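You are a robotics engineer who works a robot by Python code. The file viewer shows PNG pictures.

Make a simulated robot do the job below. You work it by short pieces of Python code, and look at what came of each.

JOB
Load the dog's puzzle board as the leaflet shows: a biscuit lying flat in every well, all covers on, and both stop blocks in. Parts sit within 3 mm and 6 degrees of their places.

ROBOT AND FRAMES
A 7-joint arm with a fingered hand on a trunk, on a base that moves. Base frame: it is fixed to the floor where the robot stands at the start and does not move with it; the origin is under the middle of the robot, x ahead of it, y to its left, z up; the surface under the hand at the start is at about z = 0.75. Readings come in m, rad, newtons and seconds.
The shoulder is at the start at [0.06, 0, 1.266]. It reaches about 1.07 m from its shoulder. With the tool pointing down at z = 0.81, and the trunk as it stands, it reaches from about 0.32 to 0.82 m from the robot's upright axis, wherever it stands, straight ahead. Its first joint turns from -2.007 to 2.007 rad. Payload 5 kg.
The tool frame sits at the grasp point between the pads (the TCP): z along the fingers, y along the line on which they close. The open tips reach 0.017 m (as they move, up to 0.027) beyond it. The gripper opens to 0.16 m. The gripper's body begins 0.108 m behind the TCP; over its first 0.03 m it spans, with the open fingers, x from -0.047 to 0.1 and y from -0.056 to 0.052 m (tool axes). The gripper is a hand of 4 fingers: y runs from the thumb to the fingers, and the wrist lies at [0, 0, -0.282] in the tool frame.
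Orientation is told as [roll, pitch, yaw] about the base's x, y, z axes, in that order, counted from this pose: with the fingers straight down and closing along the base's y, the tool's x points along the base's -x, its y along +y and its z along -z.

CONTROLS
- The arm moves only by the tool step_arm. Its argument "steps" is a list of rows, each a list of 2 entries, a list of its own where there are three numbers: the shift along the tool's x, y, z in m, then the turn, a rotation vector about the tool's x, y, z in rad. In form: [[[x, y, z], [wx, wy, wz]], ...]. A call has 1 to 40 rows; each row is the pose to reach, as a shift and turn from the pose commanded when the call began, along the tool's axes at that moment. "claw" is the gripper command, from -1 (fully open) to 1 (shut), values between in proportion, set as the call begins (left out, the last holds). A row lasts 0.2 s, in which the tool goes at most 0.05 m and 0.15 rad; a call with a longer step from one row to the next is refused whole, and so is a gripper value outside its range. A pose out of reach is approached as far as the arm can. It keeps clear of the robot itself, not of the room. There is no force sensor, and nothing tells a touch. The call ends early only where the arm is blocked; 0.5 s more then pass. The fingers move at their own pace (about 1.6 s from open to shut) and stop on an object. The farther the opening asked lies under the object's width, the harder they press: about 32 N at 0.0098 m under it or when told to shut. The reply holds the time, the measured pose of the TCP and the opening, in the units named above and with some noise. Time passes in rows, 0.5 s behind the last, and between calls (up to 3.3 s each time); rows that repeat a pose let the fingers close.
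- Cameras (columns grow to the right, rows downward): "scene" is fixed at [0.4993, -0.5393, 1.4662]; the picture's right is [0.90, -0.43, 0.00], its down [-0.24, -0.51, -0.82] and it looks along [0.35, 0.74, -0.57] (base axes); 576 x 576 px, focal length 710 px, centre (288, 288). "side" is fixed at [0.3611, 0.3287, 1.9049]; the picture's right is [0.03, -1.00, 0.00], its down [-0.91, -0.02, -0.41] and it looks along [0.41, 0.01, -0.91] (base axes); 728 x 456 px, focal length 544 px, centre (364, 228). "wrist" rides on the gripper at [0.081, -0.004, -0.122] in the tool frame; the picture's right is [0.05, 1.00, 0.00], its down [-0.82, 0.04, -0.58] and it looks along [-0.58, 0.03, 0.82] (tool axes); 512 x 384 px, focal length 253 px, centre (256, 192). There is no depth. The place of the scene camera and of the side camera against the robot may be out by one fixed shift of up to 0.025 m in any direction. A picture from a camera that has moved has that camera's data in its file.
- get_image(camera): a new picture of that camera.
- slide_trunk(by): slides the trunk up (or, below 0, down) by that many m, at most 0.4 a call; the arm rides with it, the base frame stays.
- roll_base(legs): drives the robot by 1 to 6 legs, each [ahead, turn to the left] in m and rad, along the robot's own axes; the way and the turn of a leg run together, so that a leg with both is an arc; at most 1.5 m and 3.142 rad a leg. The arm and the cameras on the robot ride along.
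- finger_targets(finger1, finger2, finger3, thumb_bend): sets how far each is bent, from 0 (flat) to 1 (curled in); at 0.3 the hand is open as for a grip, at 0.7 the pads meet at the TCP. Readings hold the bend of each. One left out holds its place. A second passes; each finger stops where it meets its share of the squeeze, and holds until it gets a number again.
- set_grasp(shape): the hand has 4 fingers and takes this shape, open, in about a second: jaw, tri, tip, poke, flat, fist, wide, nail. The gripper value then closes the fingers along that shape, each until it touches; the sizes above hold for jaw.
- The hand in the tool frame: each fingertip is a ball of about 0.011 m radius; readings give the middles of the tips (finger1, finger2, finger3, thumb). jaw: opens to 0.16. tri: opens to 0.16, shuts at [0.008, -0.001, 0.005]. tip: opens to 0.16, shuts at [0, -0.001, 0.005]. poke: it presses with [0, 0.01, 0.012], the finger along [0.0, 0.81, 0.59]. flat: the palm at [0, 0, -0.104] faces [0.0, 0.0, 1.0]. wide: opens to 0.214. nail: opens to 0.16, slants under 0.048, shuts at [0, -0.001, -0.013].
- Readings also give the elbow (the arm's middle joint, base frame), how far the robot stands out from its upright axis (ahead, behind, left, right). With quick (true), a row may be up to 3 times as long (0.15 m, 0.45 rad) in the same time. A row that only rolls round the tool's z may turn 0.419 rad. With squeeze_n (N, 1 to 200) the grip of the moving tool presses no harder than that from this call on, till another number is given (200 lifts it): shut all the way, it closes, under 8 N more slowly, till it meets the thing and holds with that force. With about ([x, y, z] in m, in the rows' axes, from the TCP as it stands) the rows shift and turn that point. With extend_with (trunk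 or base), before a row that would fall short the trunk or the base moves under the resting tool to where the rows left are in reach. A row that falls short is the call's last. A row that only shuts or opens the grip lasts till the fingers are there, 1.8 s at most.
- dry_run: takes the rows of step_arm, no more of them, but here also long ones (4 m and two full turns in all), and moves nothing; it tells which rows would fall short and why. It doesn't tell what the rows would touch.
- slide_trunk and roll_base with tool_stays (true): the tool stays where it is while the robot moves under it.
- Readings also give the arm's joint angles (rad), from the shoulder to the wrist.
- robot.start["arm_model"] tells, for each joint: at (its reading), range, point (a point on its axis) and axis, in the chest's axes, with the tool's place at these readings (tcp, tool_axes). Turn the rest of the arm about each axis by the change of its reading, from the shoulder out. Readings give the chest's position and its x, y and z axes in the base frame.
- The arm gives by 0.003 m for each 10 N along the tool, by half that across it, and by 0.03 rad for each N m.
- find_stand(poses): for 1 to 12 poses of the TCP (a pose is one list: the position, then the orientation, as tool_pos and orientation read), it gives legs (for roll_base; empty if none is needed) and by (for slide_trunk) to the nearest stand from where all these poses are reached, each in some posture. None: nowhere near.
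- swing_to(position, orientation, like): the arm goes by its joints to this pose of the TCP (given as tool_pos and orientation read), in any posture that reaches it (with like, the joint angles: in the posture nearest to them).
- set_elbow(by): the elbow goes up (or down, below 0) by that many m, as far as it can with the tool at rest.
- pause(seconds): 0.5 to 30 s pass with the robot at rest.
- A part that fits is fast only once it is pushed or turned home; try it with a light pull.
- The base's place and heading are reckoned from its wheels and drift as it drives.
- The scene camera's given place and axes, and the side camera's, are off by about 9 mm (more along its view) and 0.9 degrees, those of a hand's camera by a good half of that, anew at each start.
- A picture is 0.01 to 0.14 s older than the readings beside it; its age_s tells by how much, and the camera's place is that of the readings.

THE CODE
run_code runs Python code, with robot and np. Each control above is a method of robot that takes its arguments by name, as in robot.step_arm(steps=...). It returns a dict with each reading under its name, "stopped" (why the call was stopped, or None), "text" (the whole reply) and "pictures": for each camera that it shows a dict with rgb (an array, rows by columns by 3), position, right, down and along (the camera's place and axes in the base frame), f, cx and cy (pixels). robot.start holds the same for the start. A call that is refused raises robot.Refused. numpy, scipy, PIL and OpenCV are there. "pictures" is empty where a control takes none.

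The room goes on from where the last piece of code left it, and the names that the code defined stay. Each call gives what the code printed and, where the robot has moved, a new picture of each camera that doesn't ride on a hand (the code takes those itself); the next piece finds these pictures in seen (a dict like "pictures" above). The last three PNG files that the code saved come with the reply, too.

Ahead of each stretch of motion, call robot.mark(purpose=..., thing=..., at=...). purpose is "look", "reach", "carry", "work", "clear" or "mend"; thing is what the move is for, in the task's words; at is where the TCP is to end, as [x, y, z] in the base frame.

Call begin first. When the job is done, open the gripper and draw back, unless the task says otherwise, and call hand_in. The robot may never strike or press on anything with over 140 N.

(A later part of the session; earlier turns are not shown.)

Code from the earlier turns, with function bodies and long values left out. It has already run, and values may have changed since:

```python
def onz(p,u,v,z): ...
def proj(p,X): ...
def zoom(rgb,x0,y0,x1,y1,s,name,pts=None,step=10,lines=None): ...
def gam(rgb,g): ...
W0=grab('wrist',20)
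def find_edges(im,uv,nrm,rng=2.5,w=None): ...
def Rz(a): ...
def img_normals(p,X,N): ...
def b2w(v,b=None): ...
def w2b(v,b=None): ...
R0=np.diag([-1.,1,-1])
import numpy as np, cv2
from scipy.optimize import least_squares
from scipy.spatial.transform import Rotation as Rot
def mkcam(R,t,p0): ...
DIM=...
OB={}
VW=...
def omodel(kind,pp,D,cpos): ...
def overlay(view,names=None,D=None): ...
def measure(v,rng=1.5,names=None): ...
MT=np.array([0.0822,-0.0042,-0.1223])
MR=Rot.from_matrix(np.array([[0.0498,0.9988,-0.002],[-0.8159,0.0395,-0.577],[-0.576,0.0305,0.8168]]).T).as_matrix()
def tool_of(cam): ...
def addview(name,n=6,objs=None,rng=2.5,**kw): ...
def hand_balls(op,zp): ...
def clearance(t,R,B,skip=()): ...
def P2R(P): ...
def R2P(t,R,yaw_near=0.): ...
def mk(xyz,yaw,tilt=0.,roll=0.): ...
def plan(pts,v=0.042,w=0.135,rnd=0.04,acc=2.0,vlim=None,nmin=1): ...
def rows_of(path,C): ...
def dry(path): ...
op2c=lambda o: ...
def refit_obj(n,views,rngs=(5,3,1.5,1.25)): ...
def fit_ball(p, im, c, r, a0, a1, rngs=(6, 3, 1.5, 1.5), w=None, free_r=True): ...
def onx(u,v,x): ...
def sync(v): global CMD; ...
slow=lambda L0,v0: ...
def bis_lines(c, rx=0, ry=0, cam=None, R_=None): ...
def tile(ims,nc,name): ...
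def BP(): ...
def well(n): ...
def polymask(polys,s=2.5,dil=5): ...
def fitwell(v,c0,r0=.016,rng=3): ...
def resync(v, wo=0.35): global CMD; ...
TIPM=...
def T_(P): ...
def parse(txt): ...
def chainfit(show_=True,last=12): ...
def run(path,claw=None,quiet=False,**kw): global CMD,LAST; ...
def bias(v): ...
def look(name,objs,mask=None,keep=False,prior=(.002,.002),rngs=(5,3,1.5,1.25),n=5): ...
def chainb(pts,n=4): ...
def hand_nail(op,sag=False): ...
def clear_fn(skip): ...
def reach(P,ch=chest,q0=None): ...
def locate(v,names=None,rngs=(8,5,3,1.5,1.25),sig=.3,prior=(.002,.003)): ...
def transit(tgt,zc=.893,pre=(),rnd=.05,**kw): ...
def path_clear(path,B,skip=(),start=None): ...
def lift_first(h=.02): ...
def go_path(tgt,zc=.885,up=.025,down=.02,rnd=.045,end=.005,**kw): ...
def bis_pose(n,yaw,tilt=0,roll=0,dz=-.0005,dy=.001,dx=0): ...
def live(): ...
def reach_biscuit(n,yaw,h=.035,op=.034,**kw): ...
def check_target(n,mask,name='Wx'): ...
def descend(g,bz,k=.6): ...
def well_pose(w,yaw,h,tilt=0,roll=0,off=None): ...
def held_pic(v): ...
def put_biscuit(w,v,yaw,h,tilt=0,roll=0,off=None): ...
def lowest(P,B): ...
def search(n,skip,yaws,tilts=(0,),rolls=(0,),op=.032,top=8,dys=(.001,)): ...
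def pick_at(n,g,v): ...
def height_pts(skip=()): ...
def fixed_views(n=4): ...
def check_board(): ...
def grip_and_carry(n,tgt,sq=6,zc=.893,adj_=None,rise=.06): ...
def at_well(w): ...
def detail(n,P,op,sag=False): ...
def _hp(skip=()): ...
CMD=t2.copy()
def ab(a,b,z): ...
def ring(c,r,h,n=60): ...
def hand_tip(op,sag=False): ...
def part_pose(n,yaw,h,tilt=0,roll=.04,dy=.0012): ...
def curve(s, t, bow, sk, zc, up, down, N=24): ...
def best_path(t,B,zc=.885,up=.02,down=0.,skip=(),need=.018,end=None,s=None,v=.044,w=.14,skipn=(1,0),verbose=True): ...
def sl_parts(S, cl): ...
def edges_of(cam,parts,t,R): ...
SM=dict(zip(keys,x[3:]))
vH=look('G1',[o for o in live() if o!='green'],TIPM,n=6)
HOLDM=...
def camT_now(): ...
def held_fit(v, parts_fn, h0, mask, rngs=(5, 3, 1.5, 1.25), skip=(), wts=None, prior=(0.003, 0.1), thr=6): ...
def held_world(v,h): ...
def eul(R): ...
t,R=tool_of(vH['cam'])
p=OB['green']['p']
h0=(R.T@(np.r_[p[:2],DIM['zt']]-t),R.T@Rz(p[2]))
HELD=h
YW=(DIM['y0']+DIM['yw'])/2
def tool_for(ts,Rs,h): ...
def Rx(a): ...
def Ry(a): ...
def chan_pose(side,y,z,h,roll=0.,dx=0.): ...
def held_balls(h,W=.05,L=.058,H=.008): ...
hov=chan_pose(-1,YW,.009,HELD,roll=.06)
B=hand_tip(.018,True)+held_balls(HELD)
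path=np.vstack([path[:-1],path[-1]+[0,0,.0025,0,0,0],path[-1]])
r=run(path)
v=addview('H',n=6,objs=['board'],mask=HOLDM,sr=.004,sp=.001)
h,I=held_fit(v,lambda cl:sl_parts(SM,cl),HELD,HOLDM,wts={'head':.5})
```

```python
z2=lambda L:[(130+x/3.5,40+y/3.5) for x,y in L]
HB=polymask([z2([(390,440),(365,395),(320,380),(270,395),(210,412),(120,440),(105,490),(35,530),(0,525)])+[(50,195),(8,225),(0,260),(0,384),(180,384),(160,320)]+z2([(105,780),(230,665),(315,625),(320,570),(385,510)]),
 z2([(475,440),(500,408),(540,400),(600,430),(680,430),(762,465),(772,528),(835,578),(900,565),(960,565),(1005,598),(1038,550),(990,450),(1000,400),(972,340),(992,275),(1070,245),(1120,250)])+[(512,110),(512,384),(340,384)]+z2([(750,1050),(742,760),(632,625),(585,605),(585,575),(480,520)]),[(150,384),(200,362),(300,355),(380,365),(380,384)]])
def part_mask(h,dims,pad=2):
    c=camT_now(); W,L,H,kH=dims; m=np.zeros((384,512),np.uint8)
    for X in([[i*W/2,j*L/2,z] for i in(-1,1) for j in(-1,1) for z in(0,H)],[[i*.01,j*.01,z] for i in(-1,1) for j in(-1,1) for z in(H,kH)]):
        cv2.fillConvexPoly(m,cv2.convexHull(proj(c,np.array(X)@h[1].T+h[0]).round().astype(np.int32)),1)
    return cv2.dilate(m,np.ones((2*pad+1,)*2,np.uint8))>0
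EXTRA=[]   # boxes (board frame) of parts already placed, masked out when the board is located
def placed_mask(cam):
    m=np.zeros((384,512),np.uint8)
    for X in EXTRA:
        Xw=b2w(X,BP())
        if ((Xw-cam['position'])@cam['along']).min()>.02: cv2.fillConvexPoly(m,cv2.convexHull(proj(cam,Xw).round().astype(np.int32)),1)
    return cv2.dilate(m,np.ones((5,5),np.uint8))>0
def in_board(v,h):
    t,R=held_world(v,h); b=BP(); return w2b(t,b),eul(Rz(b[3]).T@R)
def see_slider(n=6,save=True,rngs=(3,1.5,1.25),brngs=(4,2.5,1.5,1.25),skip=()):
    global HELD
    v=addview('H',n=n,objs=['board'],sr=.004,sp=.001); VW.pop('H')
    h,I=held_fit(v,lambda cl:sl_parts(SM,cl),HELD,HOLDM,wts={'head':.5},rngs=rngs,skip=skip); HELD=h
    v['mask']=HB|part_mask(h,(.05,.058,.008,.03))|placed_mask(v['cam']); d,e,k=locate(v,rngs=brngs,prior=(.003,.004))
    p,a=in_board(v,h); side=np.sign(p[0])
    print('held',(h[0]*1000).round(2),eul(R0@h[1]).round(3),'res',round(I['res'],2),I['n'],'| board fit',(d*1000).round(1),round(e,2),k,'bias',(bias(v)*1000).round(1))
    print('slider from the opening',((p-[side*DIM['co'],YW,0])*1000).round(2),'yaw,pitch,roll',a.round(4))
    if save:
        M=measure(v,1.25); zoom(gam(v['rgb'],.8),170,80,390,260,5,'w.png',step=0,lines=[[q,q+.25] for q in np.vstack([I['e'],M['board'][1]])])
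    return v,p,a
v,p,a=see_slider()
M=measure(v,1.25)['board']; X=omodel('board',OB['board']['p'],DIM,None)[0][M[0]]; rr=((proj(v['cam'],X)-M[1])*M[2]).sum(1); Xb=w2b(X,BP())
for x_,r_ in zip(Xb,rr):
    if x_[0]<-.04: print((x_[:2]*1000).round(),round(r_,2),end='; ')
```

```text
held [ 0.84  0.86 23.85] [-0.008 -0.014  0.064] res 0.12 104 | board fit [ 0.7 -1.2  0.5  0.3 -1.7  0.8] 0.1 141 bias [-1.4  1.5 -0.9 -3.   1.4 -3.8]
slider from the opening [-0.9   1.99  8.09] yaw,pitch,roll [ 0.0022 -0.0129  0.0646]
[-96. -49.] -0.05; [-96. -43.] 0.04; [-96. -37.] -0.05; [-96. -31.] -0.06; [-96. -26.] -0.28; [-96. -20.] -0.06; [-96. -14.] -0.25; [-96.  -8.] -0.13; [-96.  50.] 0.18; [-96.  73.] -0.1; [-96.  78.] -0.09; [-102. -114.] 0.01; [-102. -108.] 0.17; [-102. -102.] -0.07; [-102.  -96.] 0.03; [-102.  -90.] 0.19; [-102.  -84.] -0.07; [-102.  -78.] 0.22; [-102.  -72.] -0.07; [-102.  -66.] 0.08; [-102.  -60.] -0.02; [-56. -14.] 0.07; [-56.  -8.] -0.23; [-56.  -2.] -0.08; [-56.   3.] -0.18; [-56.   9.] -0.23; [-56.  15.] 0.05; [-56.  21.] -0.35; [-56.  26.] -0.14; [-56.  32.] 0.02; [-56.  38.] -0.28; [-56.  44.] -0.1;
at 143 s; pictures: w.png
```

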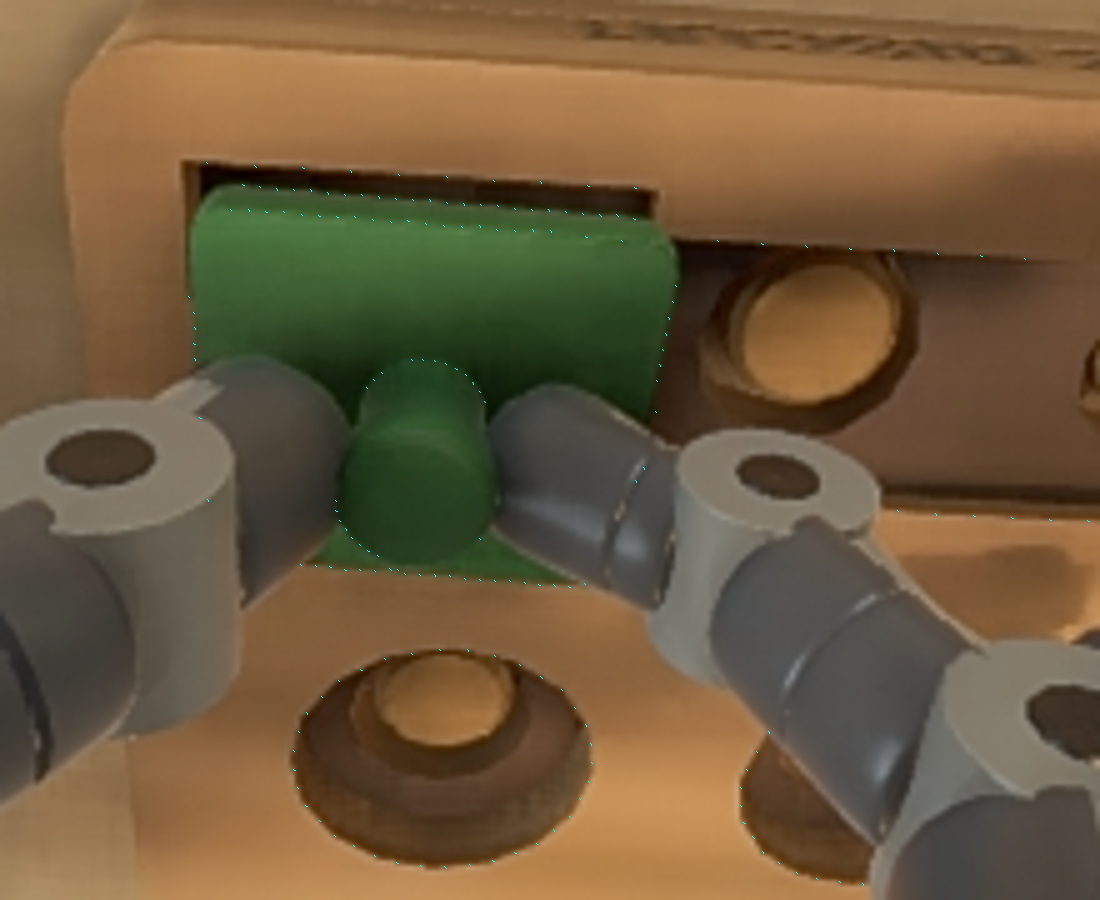

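```python
def nudge(p,a,side,z,dy=.00025,gain=1.,roll=None,pitch=True,y=None,x=None):
    # commanded pose that brings the held part from (p,a) to its place at height z
    b=BP(); want=np.array([side*DIM['co'] if x is None else x,(YW if y is None else y)+dy,z]); d=want-p; d[:2]*=gain
    dR=Rz(b[3])@(Rz(0)@Ry(0 if pitch else a[1])@Rx(a[2] if roll is None else roll))@(Rz(a[0])@Ry(a[1])@Rx(a[2])).T@Rz(b[3]).T
    R=P2R(CMD); ts=CMD[:3]+R@HELD[0]+Rz(b[3])@d; R2=dR@R
    return R2P(ts-R2@HELD[0],R2,CMD[3])
def glide(tgt,n=3,lead=2.):
    s=np.array({1:[1],2:[.7,1],3:[.45,.85,1],4:[.3,.65,.9,1],5:[.2,.5,.78,.94,1],6:[.15,.38,.62,.82,.95,1]}[n]); path=CMD+(tgt-CMD)*s[:,None]
    k=[0,1,3,4,5]; path[:,k]=CMD[k]+(tgt-CMD)[k]*np.minimum(1,s*lead)[:,None]; return path
tgt=nudge(p,a,-1,.0040); print((tgt-CMD)*1000)
r=run(glide(tgt,3)); v,p,a=see_slider()
```

```text
[  1.6673815   -1.31484029  -4.10496463  -2.20078906 -12.89940144
   0.14372075]
t 143.9 rows 3 err [-1.3  2.6 -1.2 -4.7  2.5 -0.1] open 0.0194 tips [0.0001, 0.0167, 0.0049] [-0.0002, -0.02, 0.0028] bend [0.26, 0.68, 0.24, 0.65] 
held [ 0.78  0.9  23.92] [-0.009 -0.014  0.063] res 0.1 110 | board fit [ 0.3 -0.2  0.2 -0.4 -1.2  0.3] 0.12 138 bias [ 0.4  0.6 -0.6 -2.2  3.1 -3.1]
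slider from the opening [ 1.56 -1.04  4.23] yaw,pitch,roll [-0.0001 -0.0018  0.0643]
at 144 s; pictures: scene, side, w.png
```

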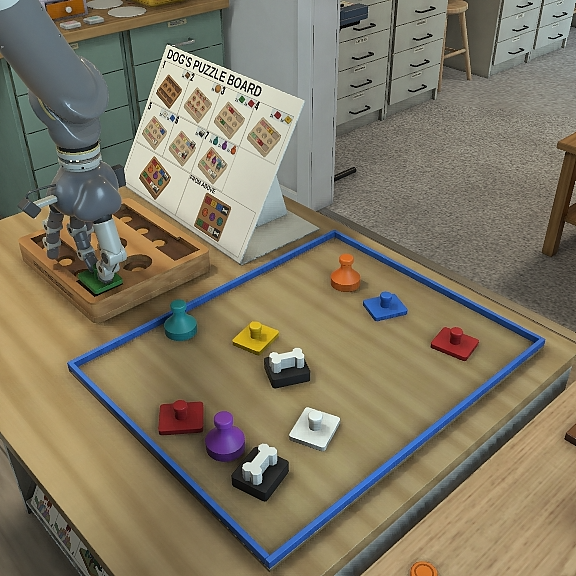

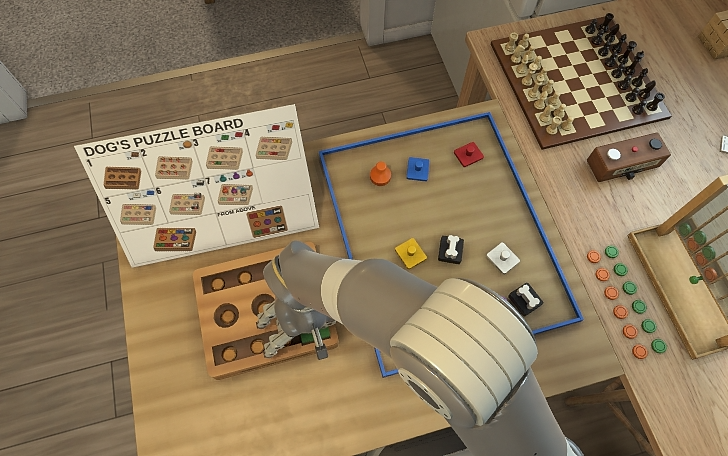

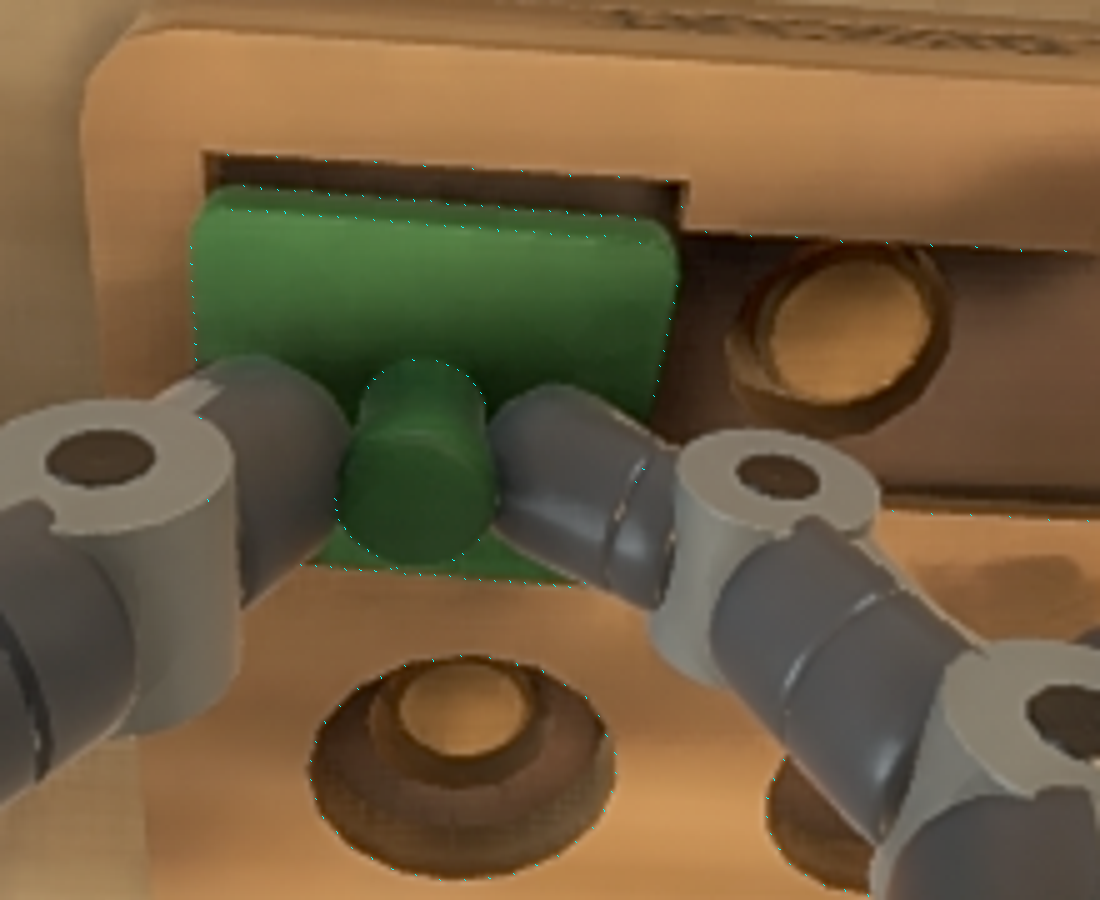

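```python
v,p,a=see_slider(save=False)
tgt=nudge(p,a,-1,.0030,gain=.8,pitch=False); print((tgt-CMD)*1000)
r=run(glide(tgt,1)); v,p,a=see_slider(); v,p,a=see_slider(save=False)
```

```text
held [ 0.78  0.9  23.93] [-0.009 -0.014  0.064] res 0.1 110 | board fit [ 0.3 -0.2  0.2 -0.4 -1.2  0.3] 0.12 138 bias [ 0.4  0.6 -0.6 -2.3  3.1 -3.1]
slider from the opening [ 1.56 -1.04  4.22] yaw,pitch,roll [ 0.     -0.0019  0.0648]
[-1.49516349  0.62232386 -1.22426353 -0.01783944  0.          0.        ]
t 144.4 rows 1 err [-1.2  1.7 -1.  -2.7  2.5 -1.1] open 0.0194 tips [0.0001, 0.0167, 0.0049] [-0.0002, -0.02, 0.0028] bend [0.26, 0.68, 0.24, 0.65] 
held [ 0.79  0.91 23.91] [-0.008 -0.015  0.066] res 0.11 109 | board fit [ 1.1 -0.9  0.7 -0.7 -0.9 -0.4] 0.11 139 bias [ 0.4  1.  -0.2 -2.1  4.2 -3.1]
slider from the opening [0.44 0.33 3.41] yaw,pitch,roll [ 0.0008 -0.0037  0.0666]
held [ 0.79  0.91 23.91] [-0.008 -0.015  0.066] res 0.11 108 | board fit [ 1.1 -0.9  0.7 -0.6 -0.9 -0.4] 0.11 139 bias [ 0.4  1.  -0.2 -2.1  4.2 -3.1]
slider from the opening [0.44 0.32 3.42] yaw,pitch,roll [ 0.0008 -0.0036  0.0669]
at 144 s; pictures: scene, side, w.png
```

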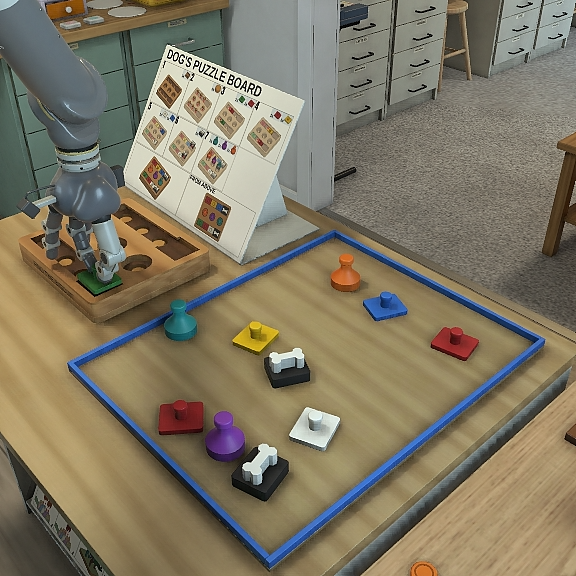

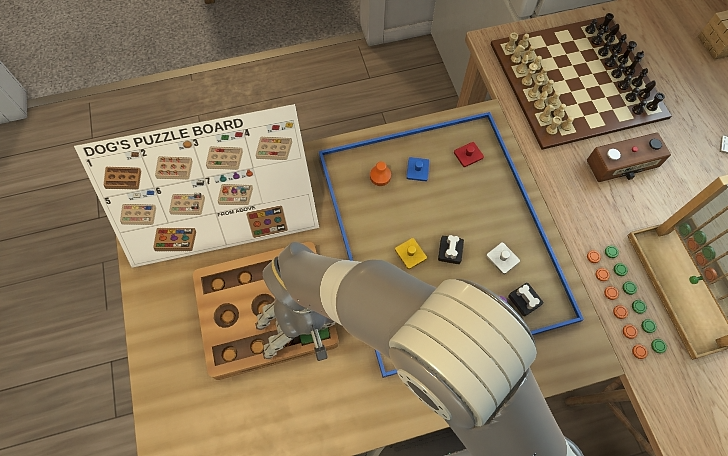

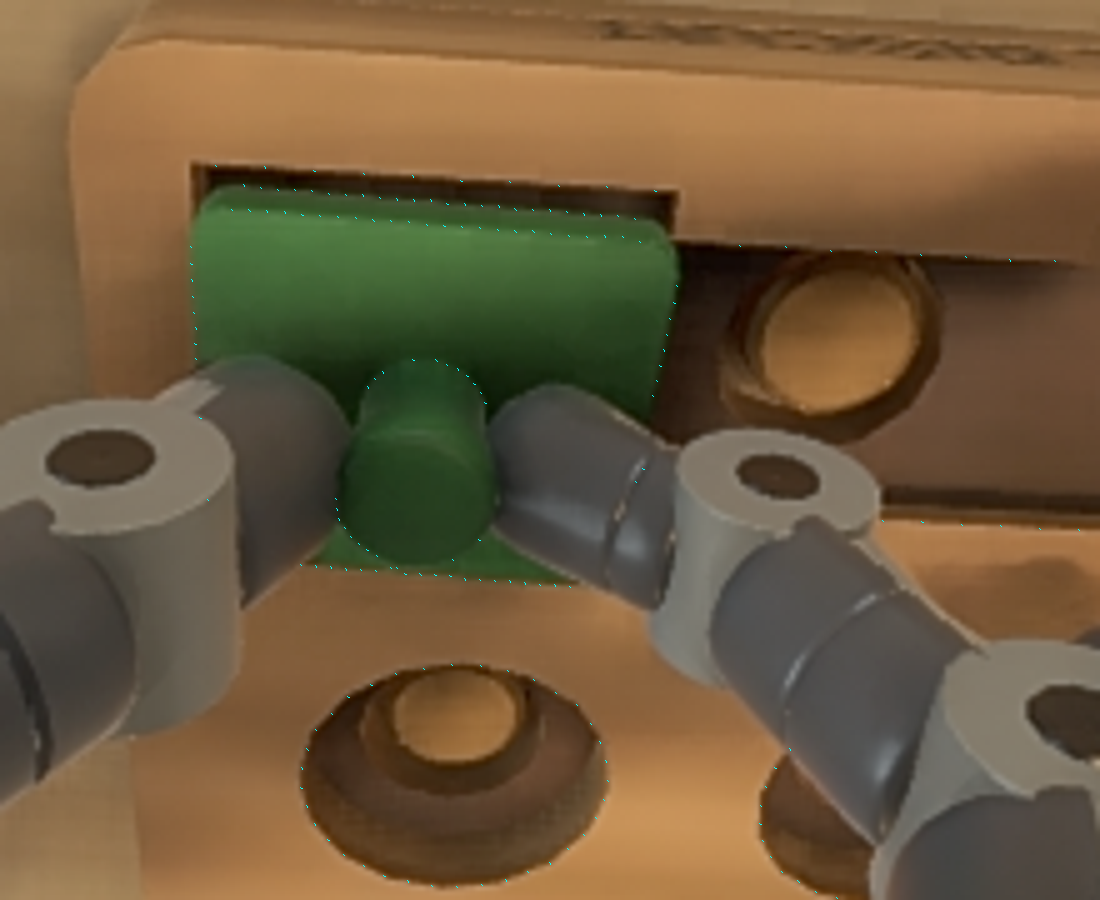

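```python
tgt=nudge(p,a,-1,-.005,gain=.8,pitch=False); print((tgt-CMD)*1000)
path=CMD+(tgt-CMD)*np.array([.2,.42,.7,1])[:,None]; path[:,:2]=tgt[:2]
r=run(path); v,p,a=see_slider()
```

```text
[-3.20113741e-01 -1.57204861e-01 -8.41810478e+00 -8.27873310e-01
  0.00000000e+00 -2.77555756e-14]
t 145.5 rows 4 err [-0.2  2.3 -0.5 -1.9  2.5 -1.1] open 0.0194 tips [0.0001, 0.0167, 0.0049] [-0.0002, -0.02, 0.0028] bend [0.26, 0.68, 0.24, 0.65] 
held [ 0.55  1.05 24.24] [-0.006 -0.019  0.071] res 0.15 101 | board fit [ 0.8 -0.3  0.5  0.3 -1.   1.1] 0.13 127 bias [ 0.3  0.9 -0.  -0.4  3.6 -4.1]
slider from the opening [ 0.21  0.36 -5.2 ] yaw,pitch,roll [ 0.0042 -0.0066  0.0711]
at 146 s; pictures: scene, side, w.png
```

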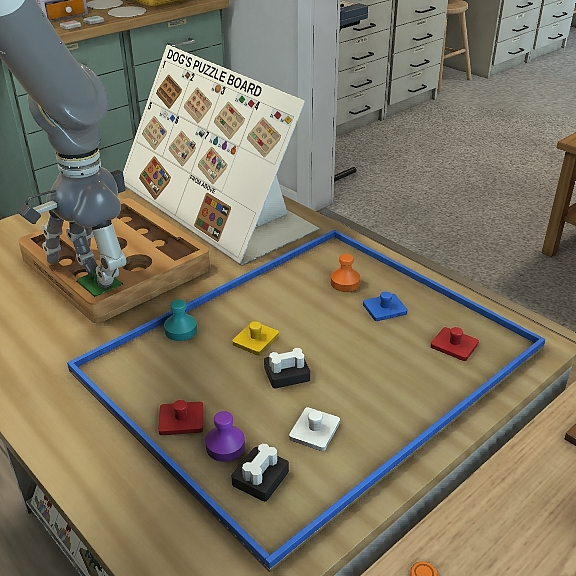

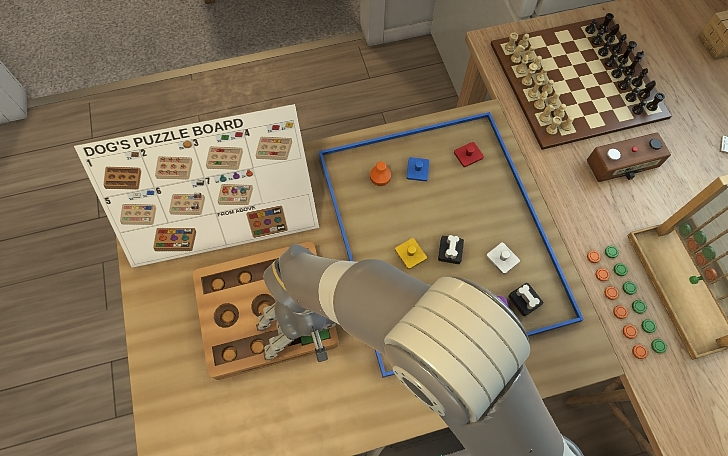

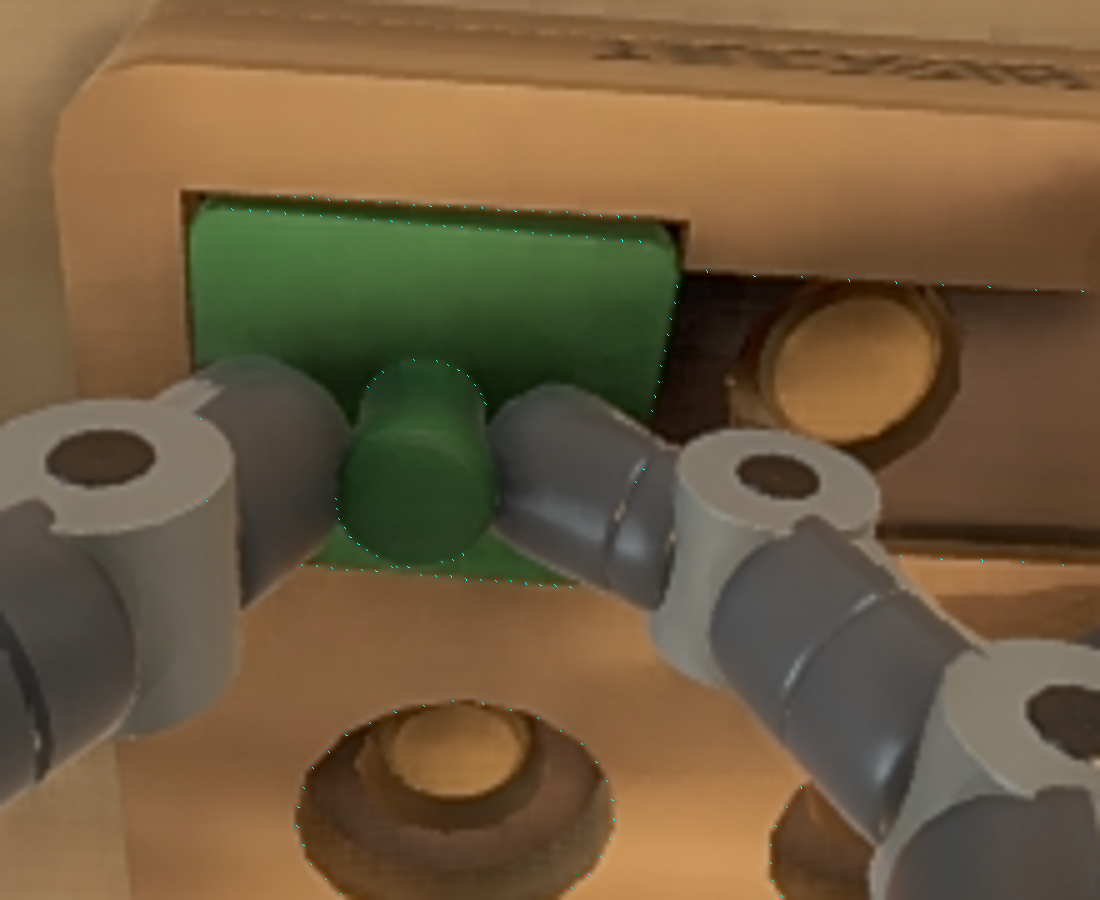

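```python
tgt=nudge(p,a,-1,-.0092,gain=.5,pitch=False,roll=a[2]+.025,dy=.0004); print((tgt-CMD)*1000)
r=run(glide(tgt,2))
tgt=CMD.copy(); tgt[2]+=.0012
r=run([tgt,tgt],claw=op2c(.024)); print(r['fingertips'])
def see_set(guess,n=6,save=True,dims=(.05,.058,.008,.03),box=(170,80,390,260)):
    # locate the board, then the slider lying in the channel; guess = its origin in the board frame
    v=addview('H',n=n,objs=['board'],sr=.004,sp=.001); VW.pop('H'); b=BP()
    def hh():
        t,R=tool_of(v['cam']); return R.T@(b2w(guess,b)-t),R.T@Rz(b[3])
    v['mask']=HB|TIPM|part_mask(hh(),dims,3)|placed_mask(v['cam']); d,e,k=locate(v,rngs=(4,2.5,1.5,1.25),prior=(.003,.004))
    h,I=held_fit(v,lambda cl:sl_parts(SM,cl),hh(),TIPM&HOLDM|HB&~part_mask(hh(),dims,2),wts={'head':.5},rngs=(3,1.5,1.25),skip=('x-1','xt','x+1'),prior=(.002,.02))
    p,a=in_board(v,h); t,R=tool_of(v['cam'])
    print('board fit',(d*1000).round(1),round(e,2),k,'bias',(bias(v)*1000).round(1),'TCP',(w2b(t,b)*1000).round(1)); print('slider',(p*1000).round(2),a.round(3),round(I['res'],2),I['by'])
    if save:
        M=measure(v,1.25); zoom(gam(v['rgb'],.8),*box,5,'w.png',step=0,lines=[[q,q+.25] for q in np.vstack([I['e'],M['board'][1]])])
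    return v,p,a
v,p,a=see_set([-DIM['co'],YW,-.013])
```

```text
[ 0.06909912 -0.59469056 -4.03930554 -3.6954524   0.15813043 25.00191728]
t 146.3 rows 2 err [-0.4  0.5 -0.6  1.8 -1.7 -1.1] open 0.0194 tips [0.0001, 0.0167, 0.0049] [-0.0002, -0.02, 0.0028] bend [0.26, 0.68, 0.24, 0.65] 
t 147.0 rows 2 err [-0.   0.6 -0.9  1.8  0.3 -1.1] open 0.0226 tips [-0.0001, 0.0197, 0.0046] [0.0009, -0.0217, 0.0043] bend [0.26, 0.66, 0.24, 0.65] 
[[0.0296, 0.0947, 0.0053], [-0.0001, 0.0197, 0.0046], [-0.0305, 0.0981, 0.0042], [0.0009, -0.0217, 0.0043]]
board fit [ 2.5  0.3 -0.4  0.2 -1.1 -0.2] 0.12 121 bias [ 0.9  0.8 -0.2  3.9  1.8 -3.3] TCP [-74.5 -88.9  16. ]
slider [-78.72 -87.32 -10.35] [0.075 0.291 0.027] 0.14 {np.str_('foot'): (2, -0.02), np.str_('head'): (1, 0.05), np.str_('y+1'): (13, -0.02), np.str_('y-1'): (10, 0.04)}
at 147 s; pictures: scene, side, w.png
```

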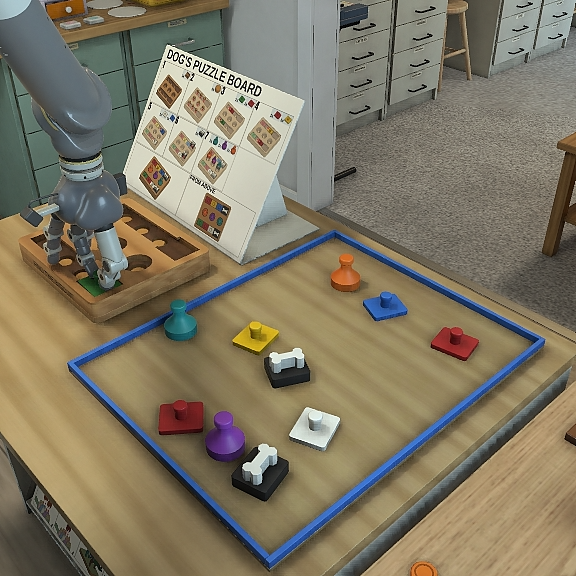

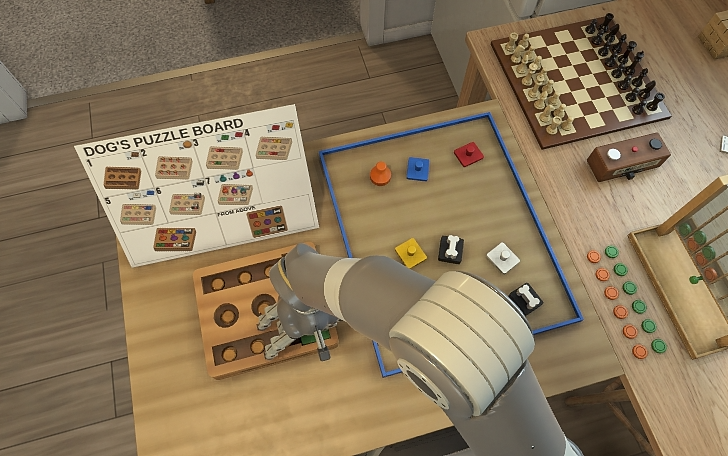

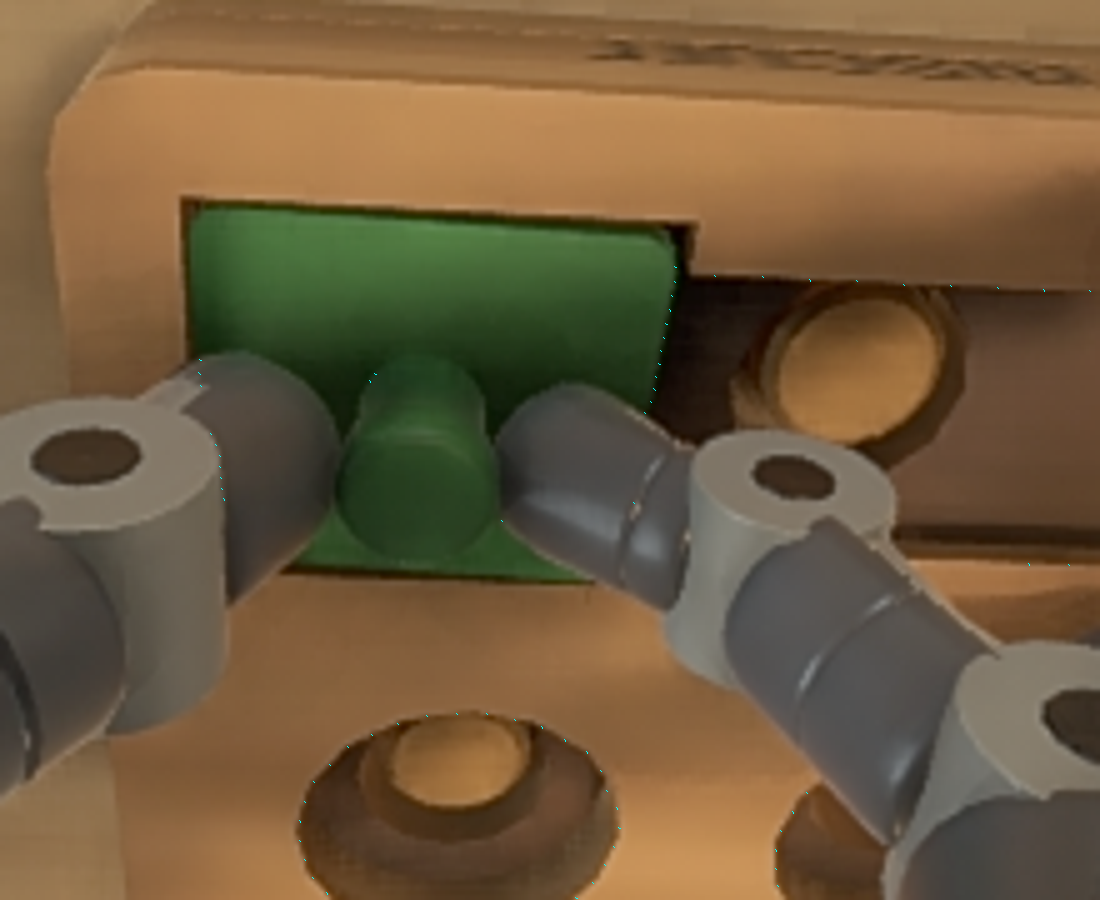

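```python
def see_set(guess,n=6,save=True,dims=(.05,.058,.008,.03),box=(170,80,390,260),skip=('x-1',),mask=None):
    v=addview('H',n=n,objs=['board'],sr=.004,sp=.001); VW.pop('H'); b=BP()
    def hh():
        t,R=tool_of(v['cam']); return R.T@(b2w(guess,b)-t),R.T@Rz(b[3])
    v['mask']=HB|TIPM|part_mask(hh(),dims,1)|placed_mask(v['cam']); d,e,k=locate(v,rngs=(4,2.5,1.5,1.25),prior=(.003,.004))
    h,I=held_fit(v,lambda cl:sl_parts(SM,cl),hh(),HOLDM if mask is None else mask,wts={'head':.5},rngs=(2,1.5,1.25),skip=skip,prior=(.003,.05))
    p,a=in_board(v,h); t,R=tool_of(v['cam'])
    print('board fit',(d*1000).round(1),round(e,2),k,'bias',(bias(v)*1000).round(1),'TCP',(w2b(t,b)*1000).round(1)); print('slider',(p*1000).round(2),a.round(3),round(I['res'],2),{str(k):x for k,x in I['by'].items()})
    if save:
        M=measure(v,1.25); zoom(gam(v['rgb'],.7),*box,8 if box[2]-box[0]<150 else 5,'w.png',step=0,lines=[[q,q+.15] for q in np.vstack([I['e'],M['board'][1]])])
    return v,p,a
v,p,a=see_set([-DIM['co'],YW,-.012],box=(190,100,330,210))
r0=robot.get_image(camera='wrist'); print(r0['text'][:500])
```

```text
board fit [ 2.5  0.3 -0.4  0.3 -1.3 -0.5] 0.12 125 bias [ 0.9  0.8 -0.2  3.7  2.  -3.3] TCP [-74.5 -88.9  16. ]
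slider [-76.56 -87.47  -9.77] [-0.005 -0.01  -0.007] 0.11 {'foot': (2, 0.03), 'head': (3, -0.08), 'x+1': (4, 0.33), 'xt': (24, -0.0), 'y+1': (13, -0.0), 'y-1': (4, -0.22)}
taken
at 147 s; pictures: w.png
```

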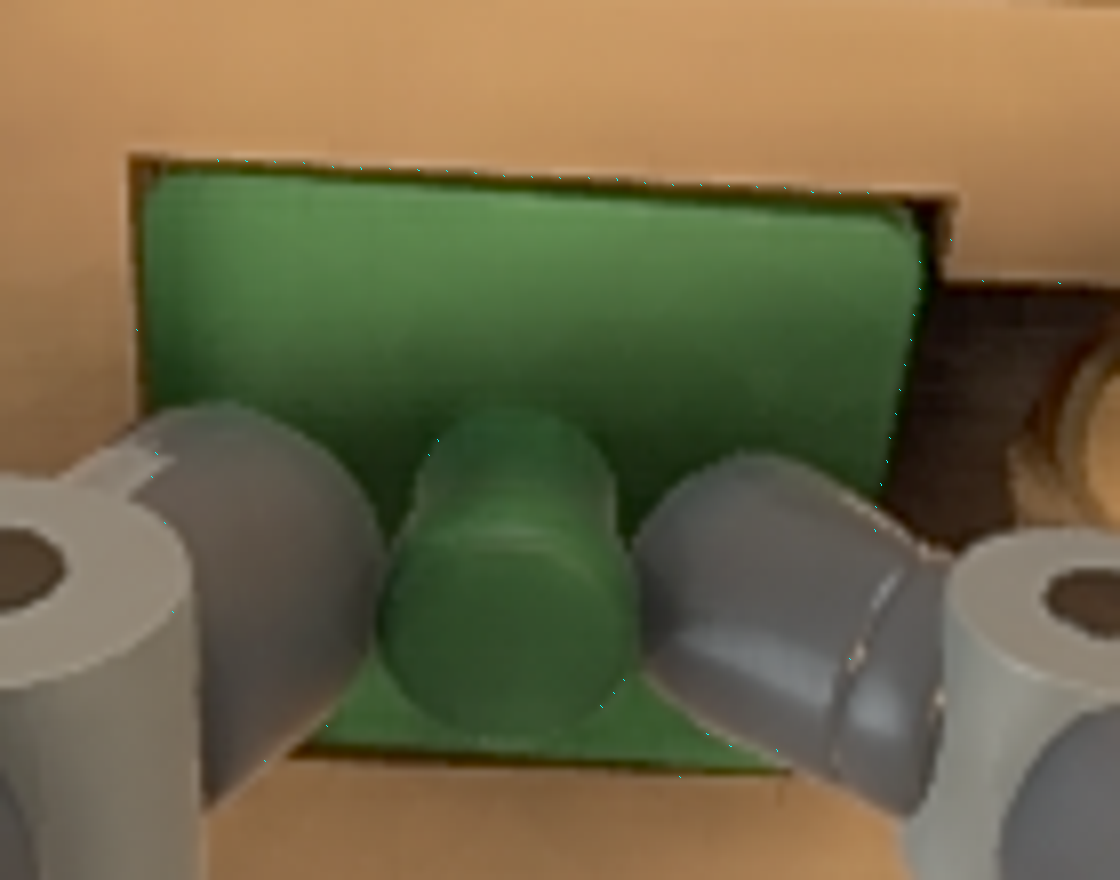

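```python
b=BP(); tgt=CMD.copy(); tgt[:3]+=Rz(b[3])@np.array([-.001,.0018,.001])
r=run([tgt,tgt],claw=op2c(.030)); print(r['fingertips'])
v,p,a=see_set([-DIM['co'],YW,-.013],box=(190,100,330,210),skip=('x-1','xt','x+1'),mask=TIPM)
```

```text
t 147.9 rows 2 err [ 0.2  1.2 -1.   1.8  0.3 -1.1] open 0.03 tips [-0.0005, 0.0245, 0.0068] [-0.0003, -0.0258, 0.0037] bend [0.1, 0.63, 0.1, 0.63] 
[[0.0303, 0.1165, -0.0092], [-0.0005, 0.0245, 0.0068], [-0.0305, 0.1157, -0.0079], [-0.0003, -0.0258, 0.0037]]
board fit [ 0.9 -1.3  0.1  1.  -3.4 -2.3] 0.12 137 bias [ 1.6  0.4 -0.2  3.8  3.  -2.4] TCP [-75.  -87.7  17. ]
slider [-77.54 -88.62 -12.67] [ 0.03   0.104 -0.   ] 0.1 {'foot': (5, -0.07), 'head': (8, -0.07), 'y+1': (8, 0.02), 'y-1': (6, -0.0)}
at 148 s; pictures: scene, side, w.png
```

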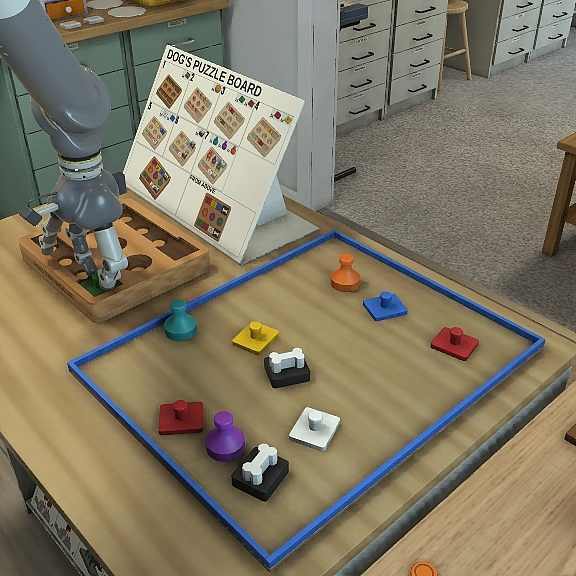

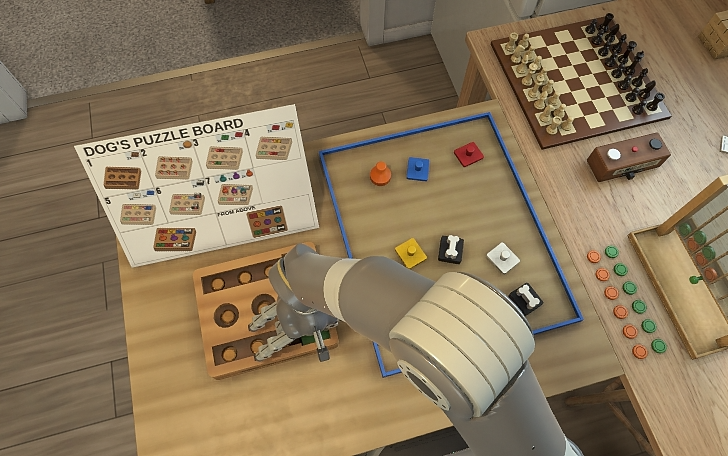

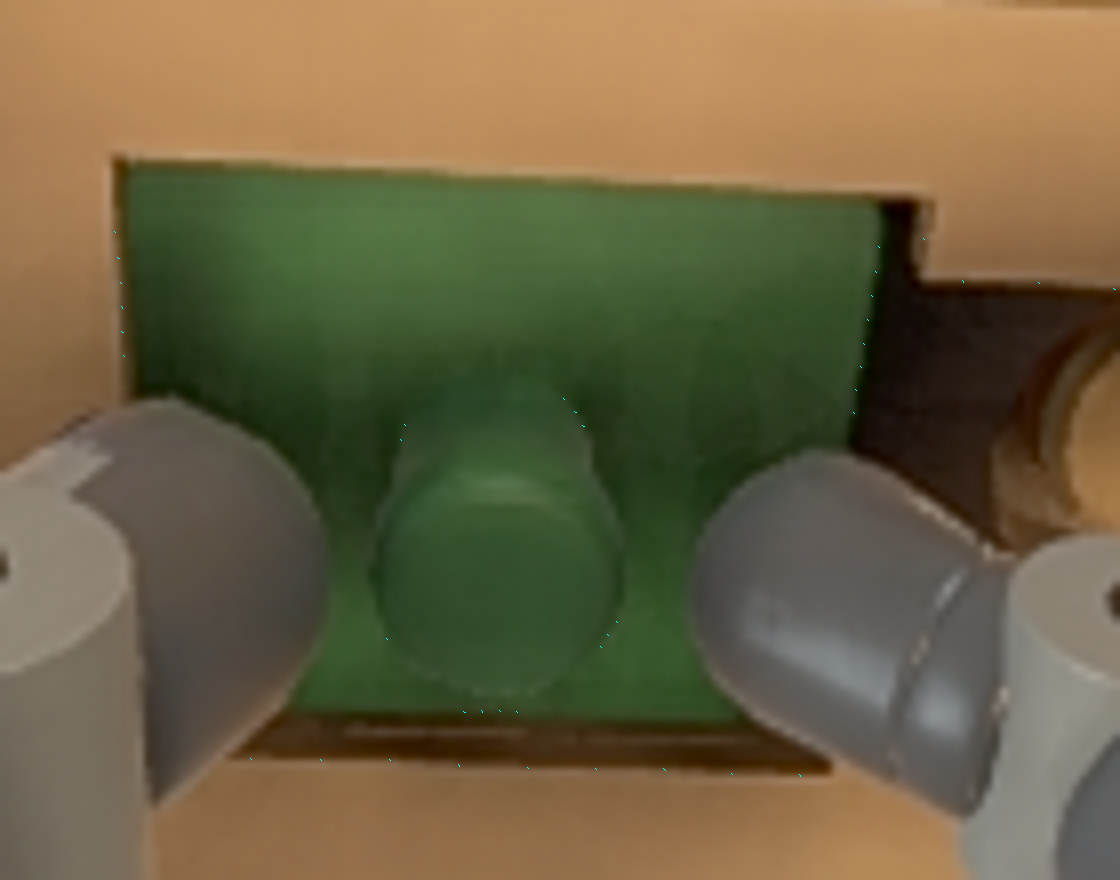

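```python
def push_pose(side,y,bz,z=.018,roll=.10,op=.0258):
    b=BP(); P=mk(b2w([side*DIM['co'],y+op-.02225-roll*.0037,z],b),b[3],0,roll); P[:3]-=bz[:3]; return P
BZ=np.array([.0008,.0007,-.0003])
robot.mark(purpose='work',thing='green slider',at=push_pose(-1,.087,BZ)[:3].round(4).tolist())
tgt=push_pose(-1,YW+.016,BZ,z=.0172,roll=.05); print((tgt-CMD)*1000)
r=run(CMD+(tgt-CMD)*np.array([.2,.42,.7,1])[:,None])
v,p,a=see_set([-DIM['co'],YW+.016,-.013],skip=('x-1','xt','x+1'),mask=TIPM)
```

```text
[-5.92050711 18.2442139   0.28224502 -6.60030621 15.3208372  20.85806964]
t 149.0 rows 4 err [-0.4  1.6 -0.2  2.4  3.  -4. ] open 0.0314 tips [0.0, 0.0255, 0.0062] [-0.0003, -0.0279, 0.0034] bend [0.03, 0.63, 0.02, 0.62] 
board fit [ 1.4 -0.9  0.5 -0.3  0.  -0.7] 0.12 142 bias [ 1.  -0.3 -1.1  3.8  4.5 -7.4] TCP [-76.  -69.   16.4]
slider [-75.7  -71.51 -12.53] [0.007 0.004 0.005] 0.11 {'head': (6, -0.01), 'y+1': (4, 0.01)}
at 149 s; pictures: scene, side, w.png
```

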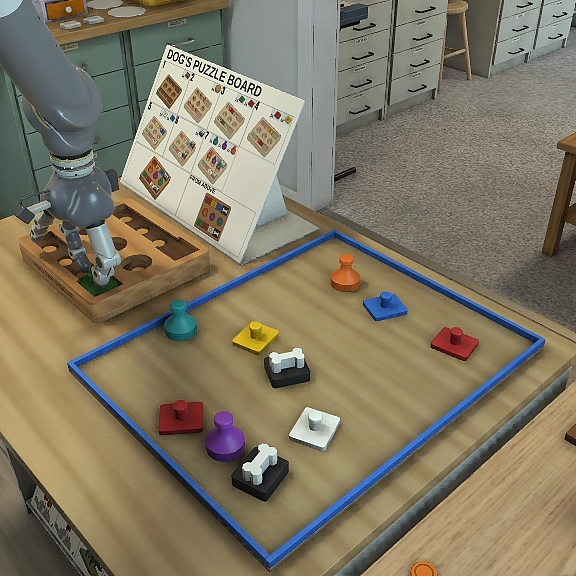

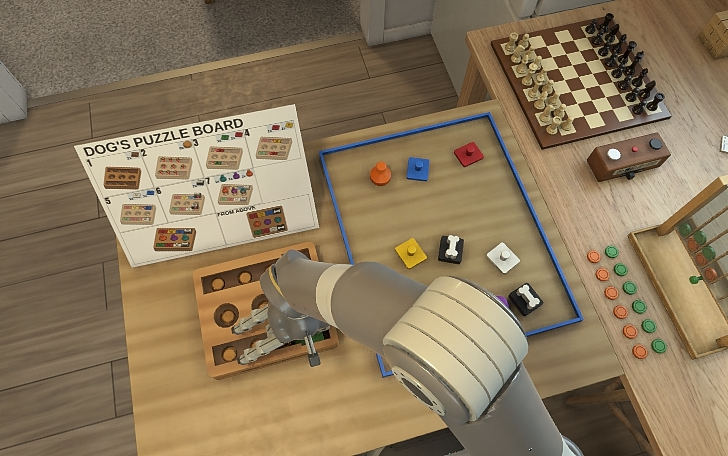

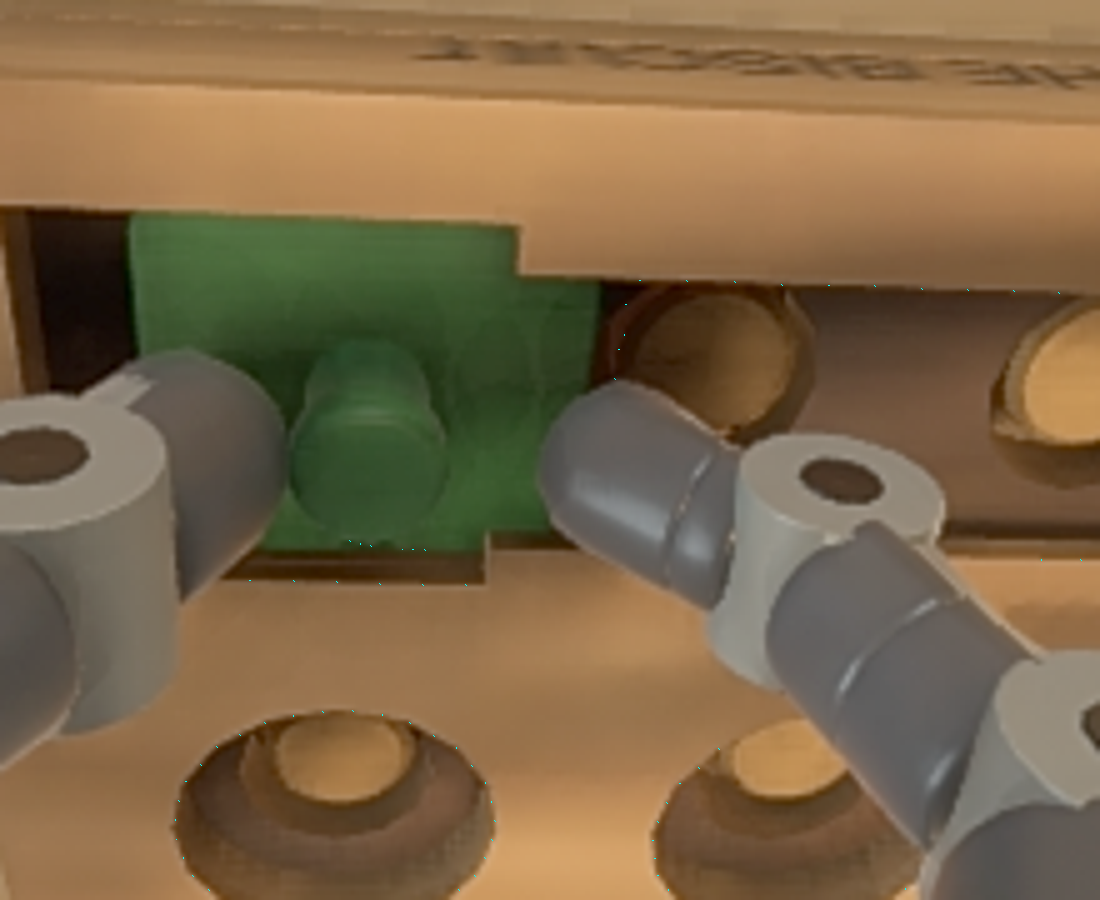

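```python
def edge_y(v,side,y,sgn,xs=(-.018,-.009),z=-.005,rng=6):
    b=BP(); X=b2w([[side*DIM['co']+x,y,z] for x in np.linspace(*xs,8)],b); N=np.tile(Rz(b[3])@[0,sgn,0],(8,1)); uv,n=img_normals(v['cam'],X,N)
    e,m=find_edges(v['im'],uv,n,rng); return np.array([w2b(onz(v['cam'],*q,b[2]+z),b)[1] for q in e]),m
for y,s in((-.0745+.029,1),(-.0745-.029,-1)): 
    ys,m=edge_y(v,-1,y,s,xs=(-.02,-.012),rng=4); print((ys*1000).round(1),m.round())
```

```text
[-44.2 -43.9 -47.1 -46.6 -46.5 -46.4 -46.4 -46.4] [ 2.  4.  9. 12. 13. 14. 14. 13.]
[-103.7 -103.7 -103.8 -103.7 -103.6 -103.6 -103.6 -103.7] [33. 34. 34. 33. 32. 33. 35. 34.]
at 149 s; pictures: none, as the robot has not moved
```

```python
def push_pose(side,y,bz,z=.018,roll=.10):
    b=BP(); P=mk(b2w([side*DIM['co'],y+.0058,z],b),b[3],0,roll); P[:3]-=bz[:3]; return P
BZ=np.array([.0008,.0002,-.0007])
tgt=push_pose(-1,.0872,BZ)
path=plan([CMD,tgt],v=.024,acc=3,vlim=lambda P,s,L:.0025 if L-s<.004 else (.008 if L-s<.012 else 1)); print(len(path),(np.diff(w2b(path[:,:3],BP())[:,1])*1000).round(1))
r=run(path)
v=addview('H',n=6,objs=['board'],sr=.004,sp=.001); VW.pop('H')
def box(side,y,W=.05,L=.058,z0=-.013,z1=-.005): return np.array([[side*DIM['co']+i*W/2,y+j*L/2,z] for i in(-1,1) for j in(-1,1) for z in(z0,z1)])
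EXTRA.append(box(-1,.0872,.02,.02,-.005,.017))
v['mask']=HB|TIPM|placed_mask(v['cam']); print(locate(v,rngs=(4,2.5,1.5,1.25),prior=(.003,.004))); print('TCP',w2b(tool_of(v['cam'])[0],BP())*1000)
ys,m=edge_y(v,-1,.0872-.029,-1,xs=(-.017,-.010),rng=4); print((ys*1000).round(1),m.round())
zoom(gam(v['rgb'],.8),130,80,350,260,5,'w.png',step=0,lines=[[q,q+.25] for q in measure(v,1.25)['board'][1]])
check_board();
```

```text
10 [17.3 23.5 23.9 23.9 23.9 22.  11.2  4.6  2.5]
t 151.3 rows 10 err [-0.4  1.8 -1.2 -0.6  1.   1. ] open 0.0315 tips [0.0, 0.0255, 0.0062] [-0.0003, -0.0279, 0.0034] bend [0.02, 0.63, 0.01, 0.62] 
(array([ 0.0010069 , -0.00148778, -0.00110266, -0.00031319, -0.00102837,
       -0.00050955]), np.float64(0.12110748646198377), 130)
TCP [-75.95696076  93.063958    18.12213911]
[58.6 58.7 58.7 58.7 58.6 58.6 58.5 58.5] [11. 11. 11. 12. 14. 15. 14. 12.]
board moved by [ 0.  -0.  -0.1] (np.float64(0.07117876385893113), 401)
at 151 s; pictures: scene, side, w.png
```

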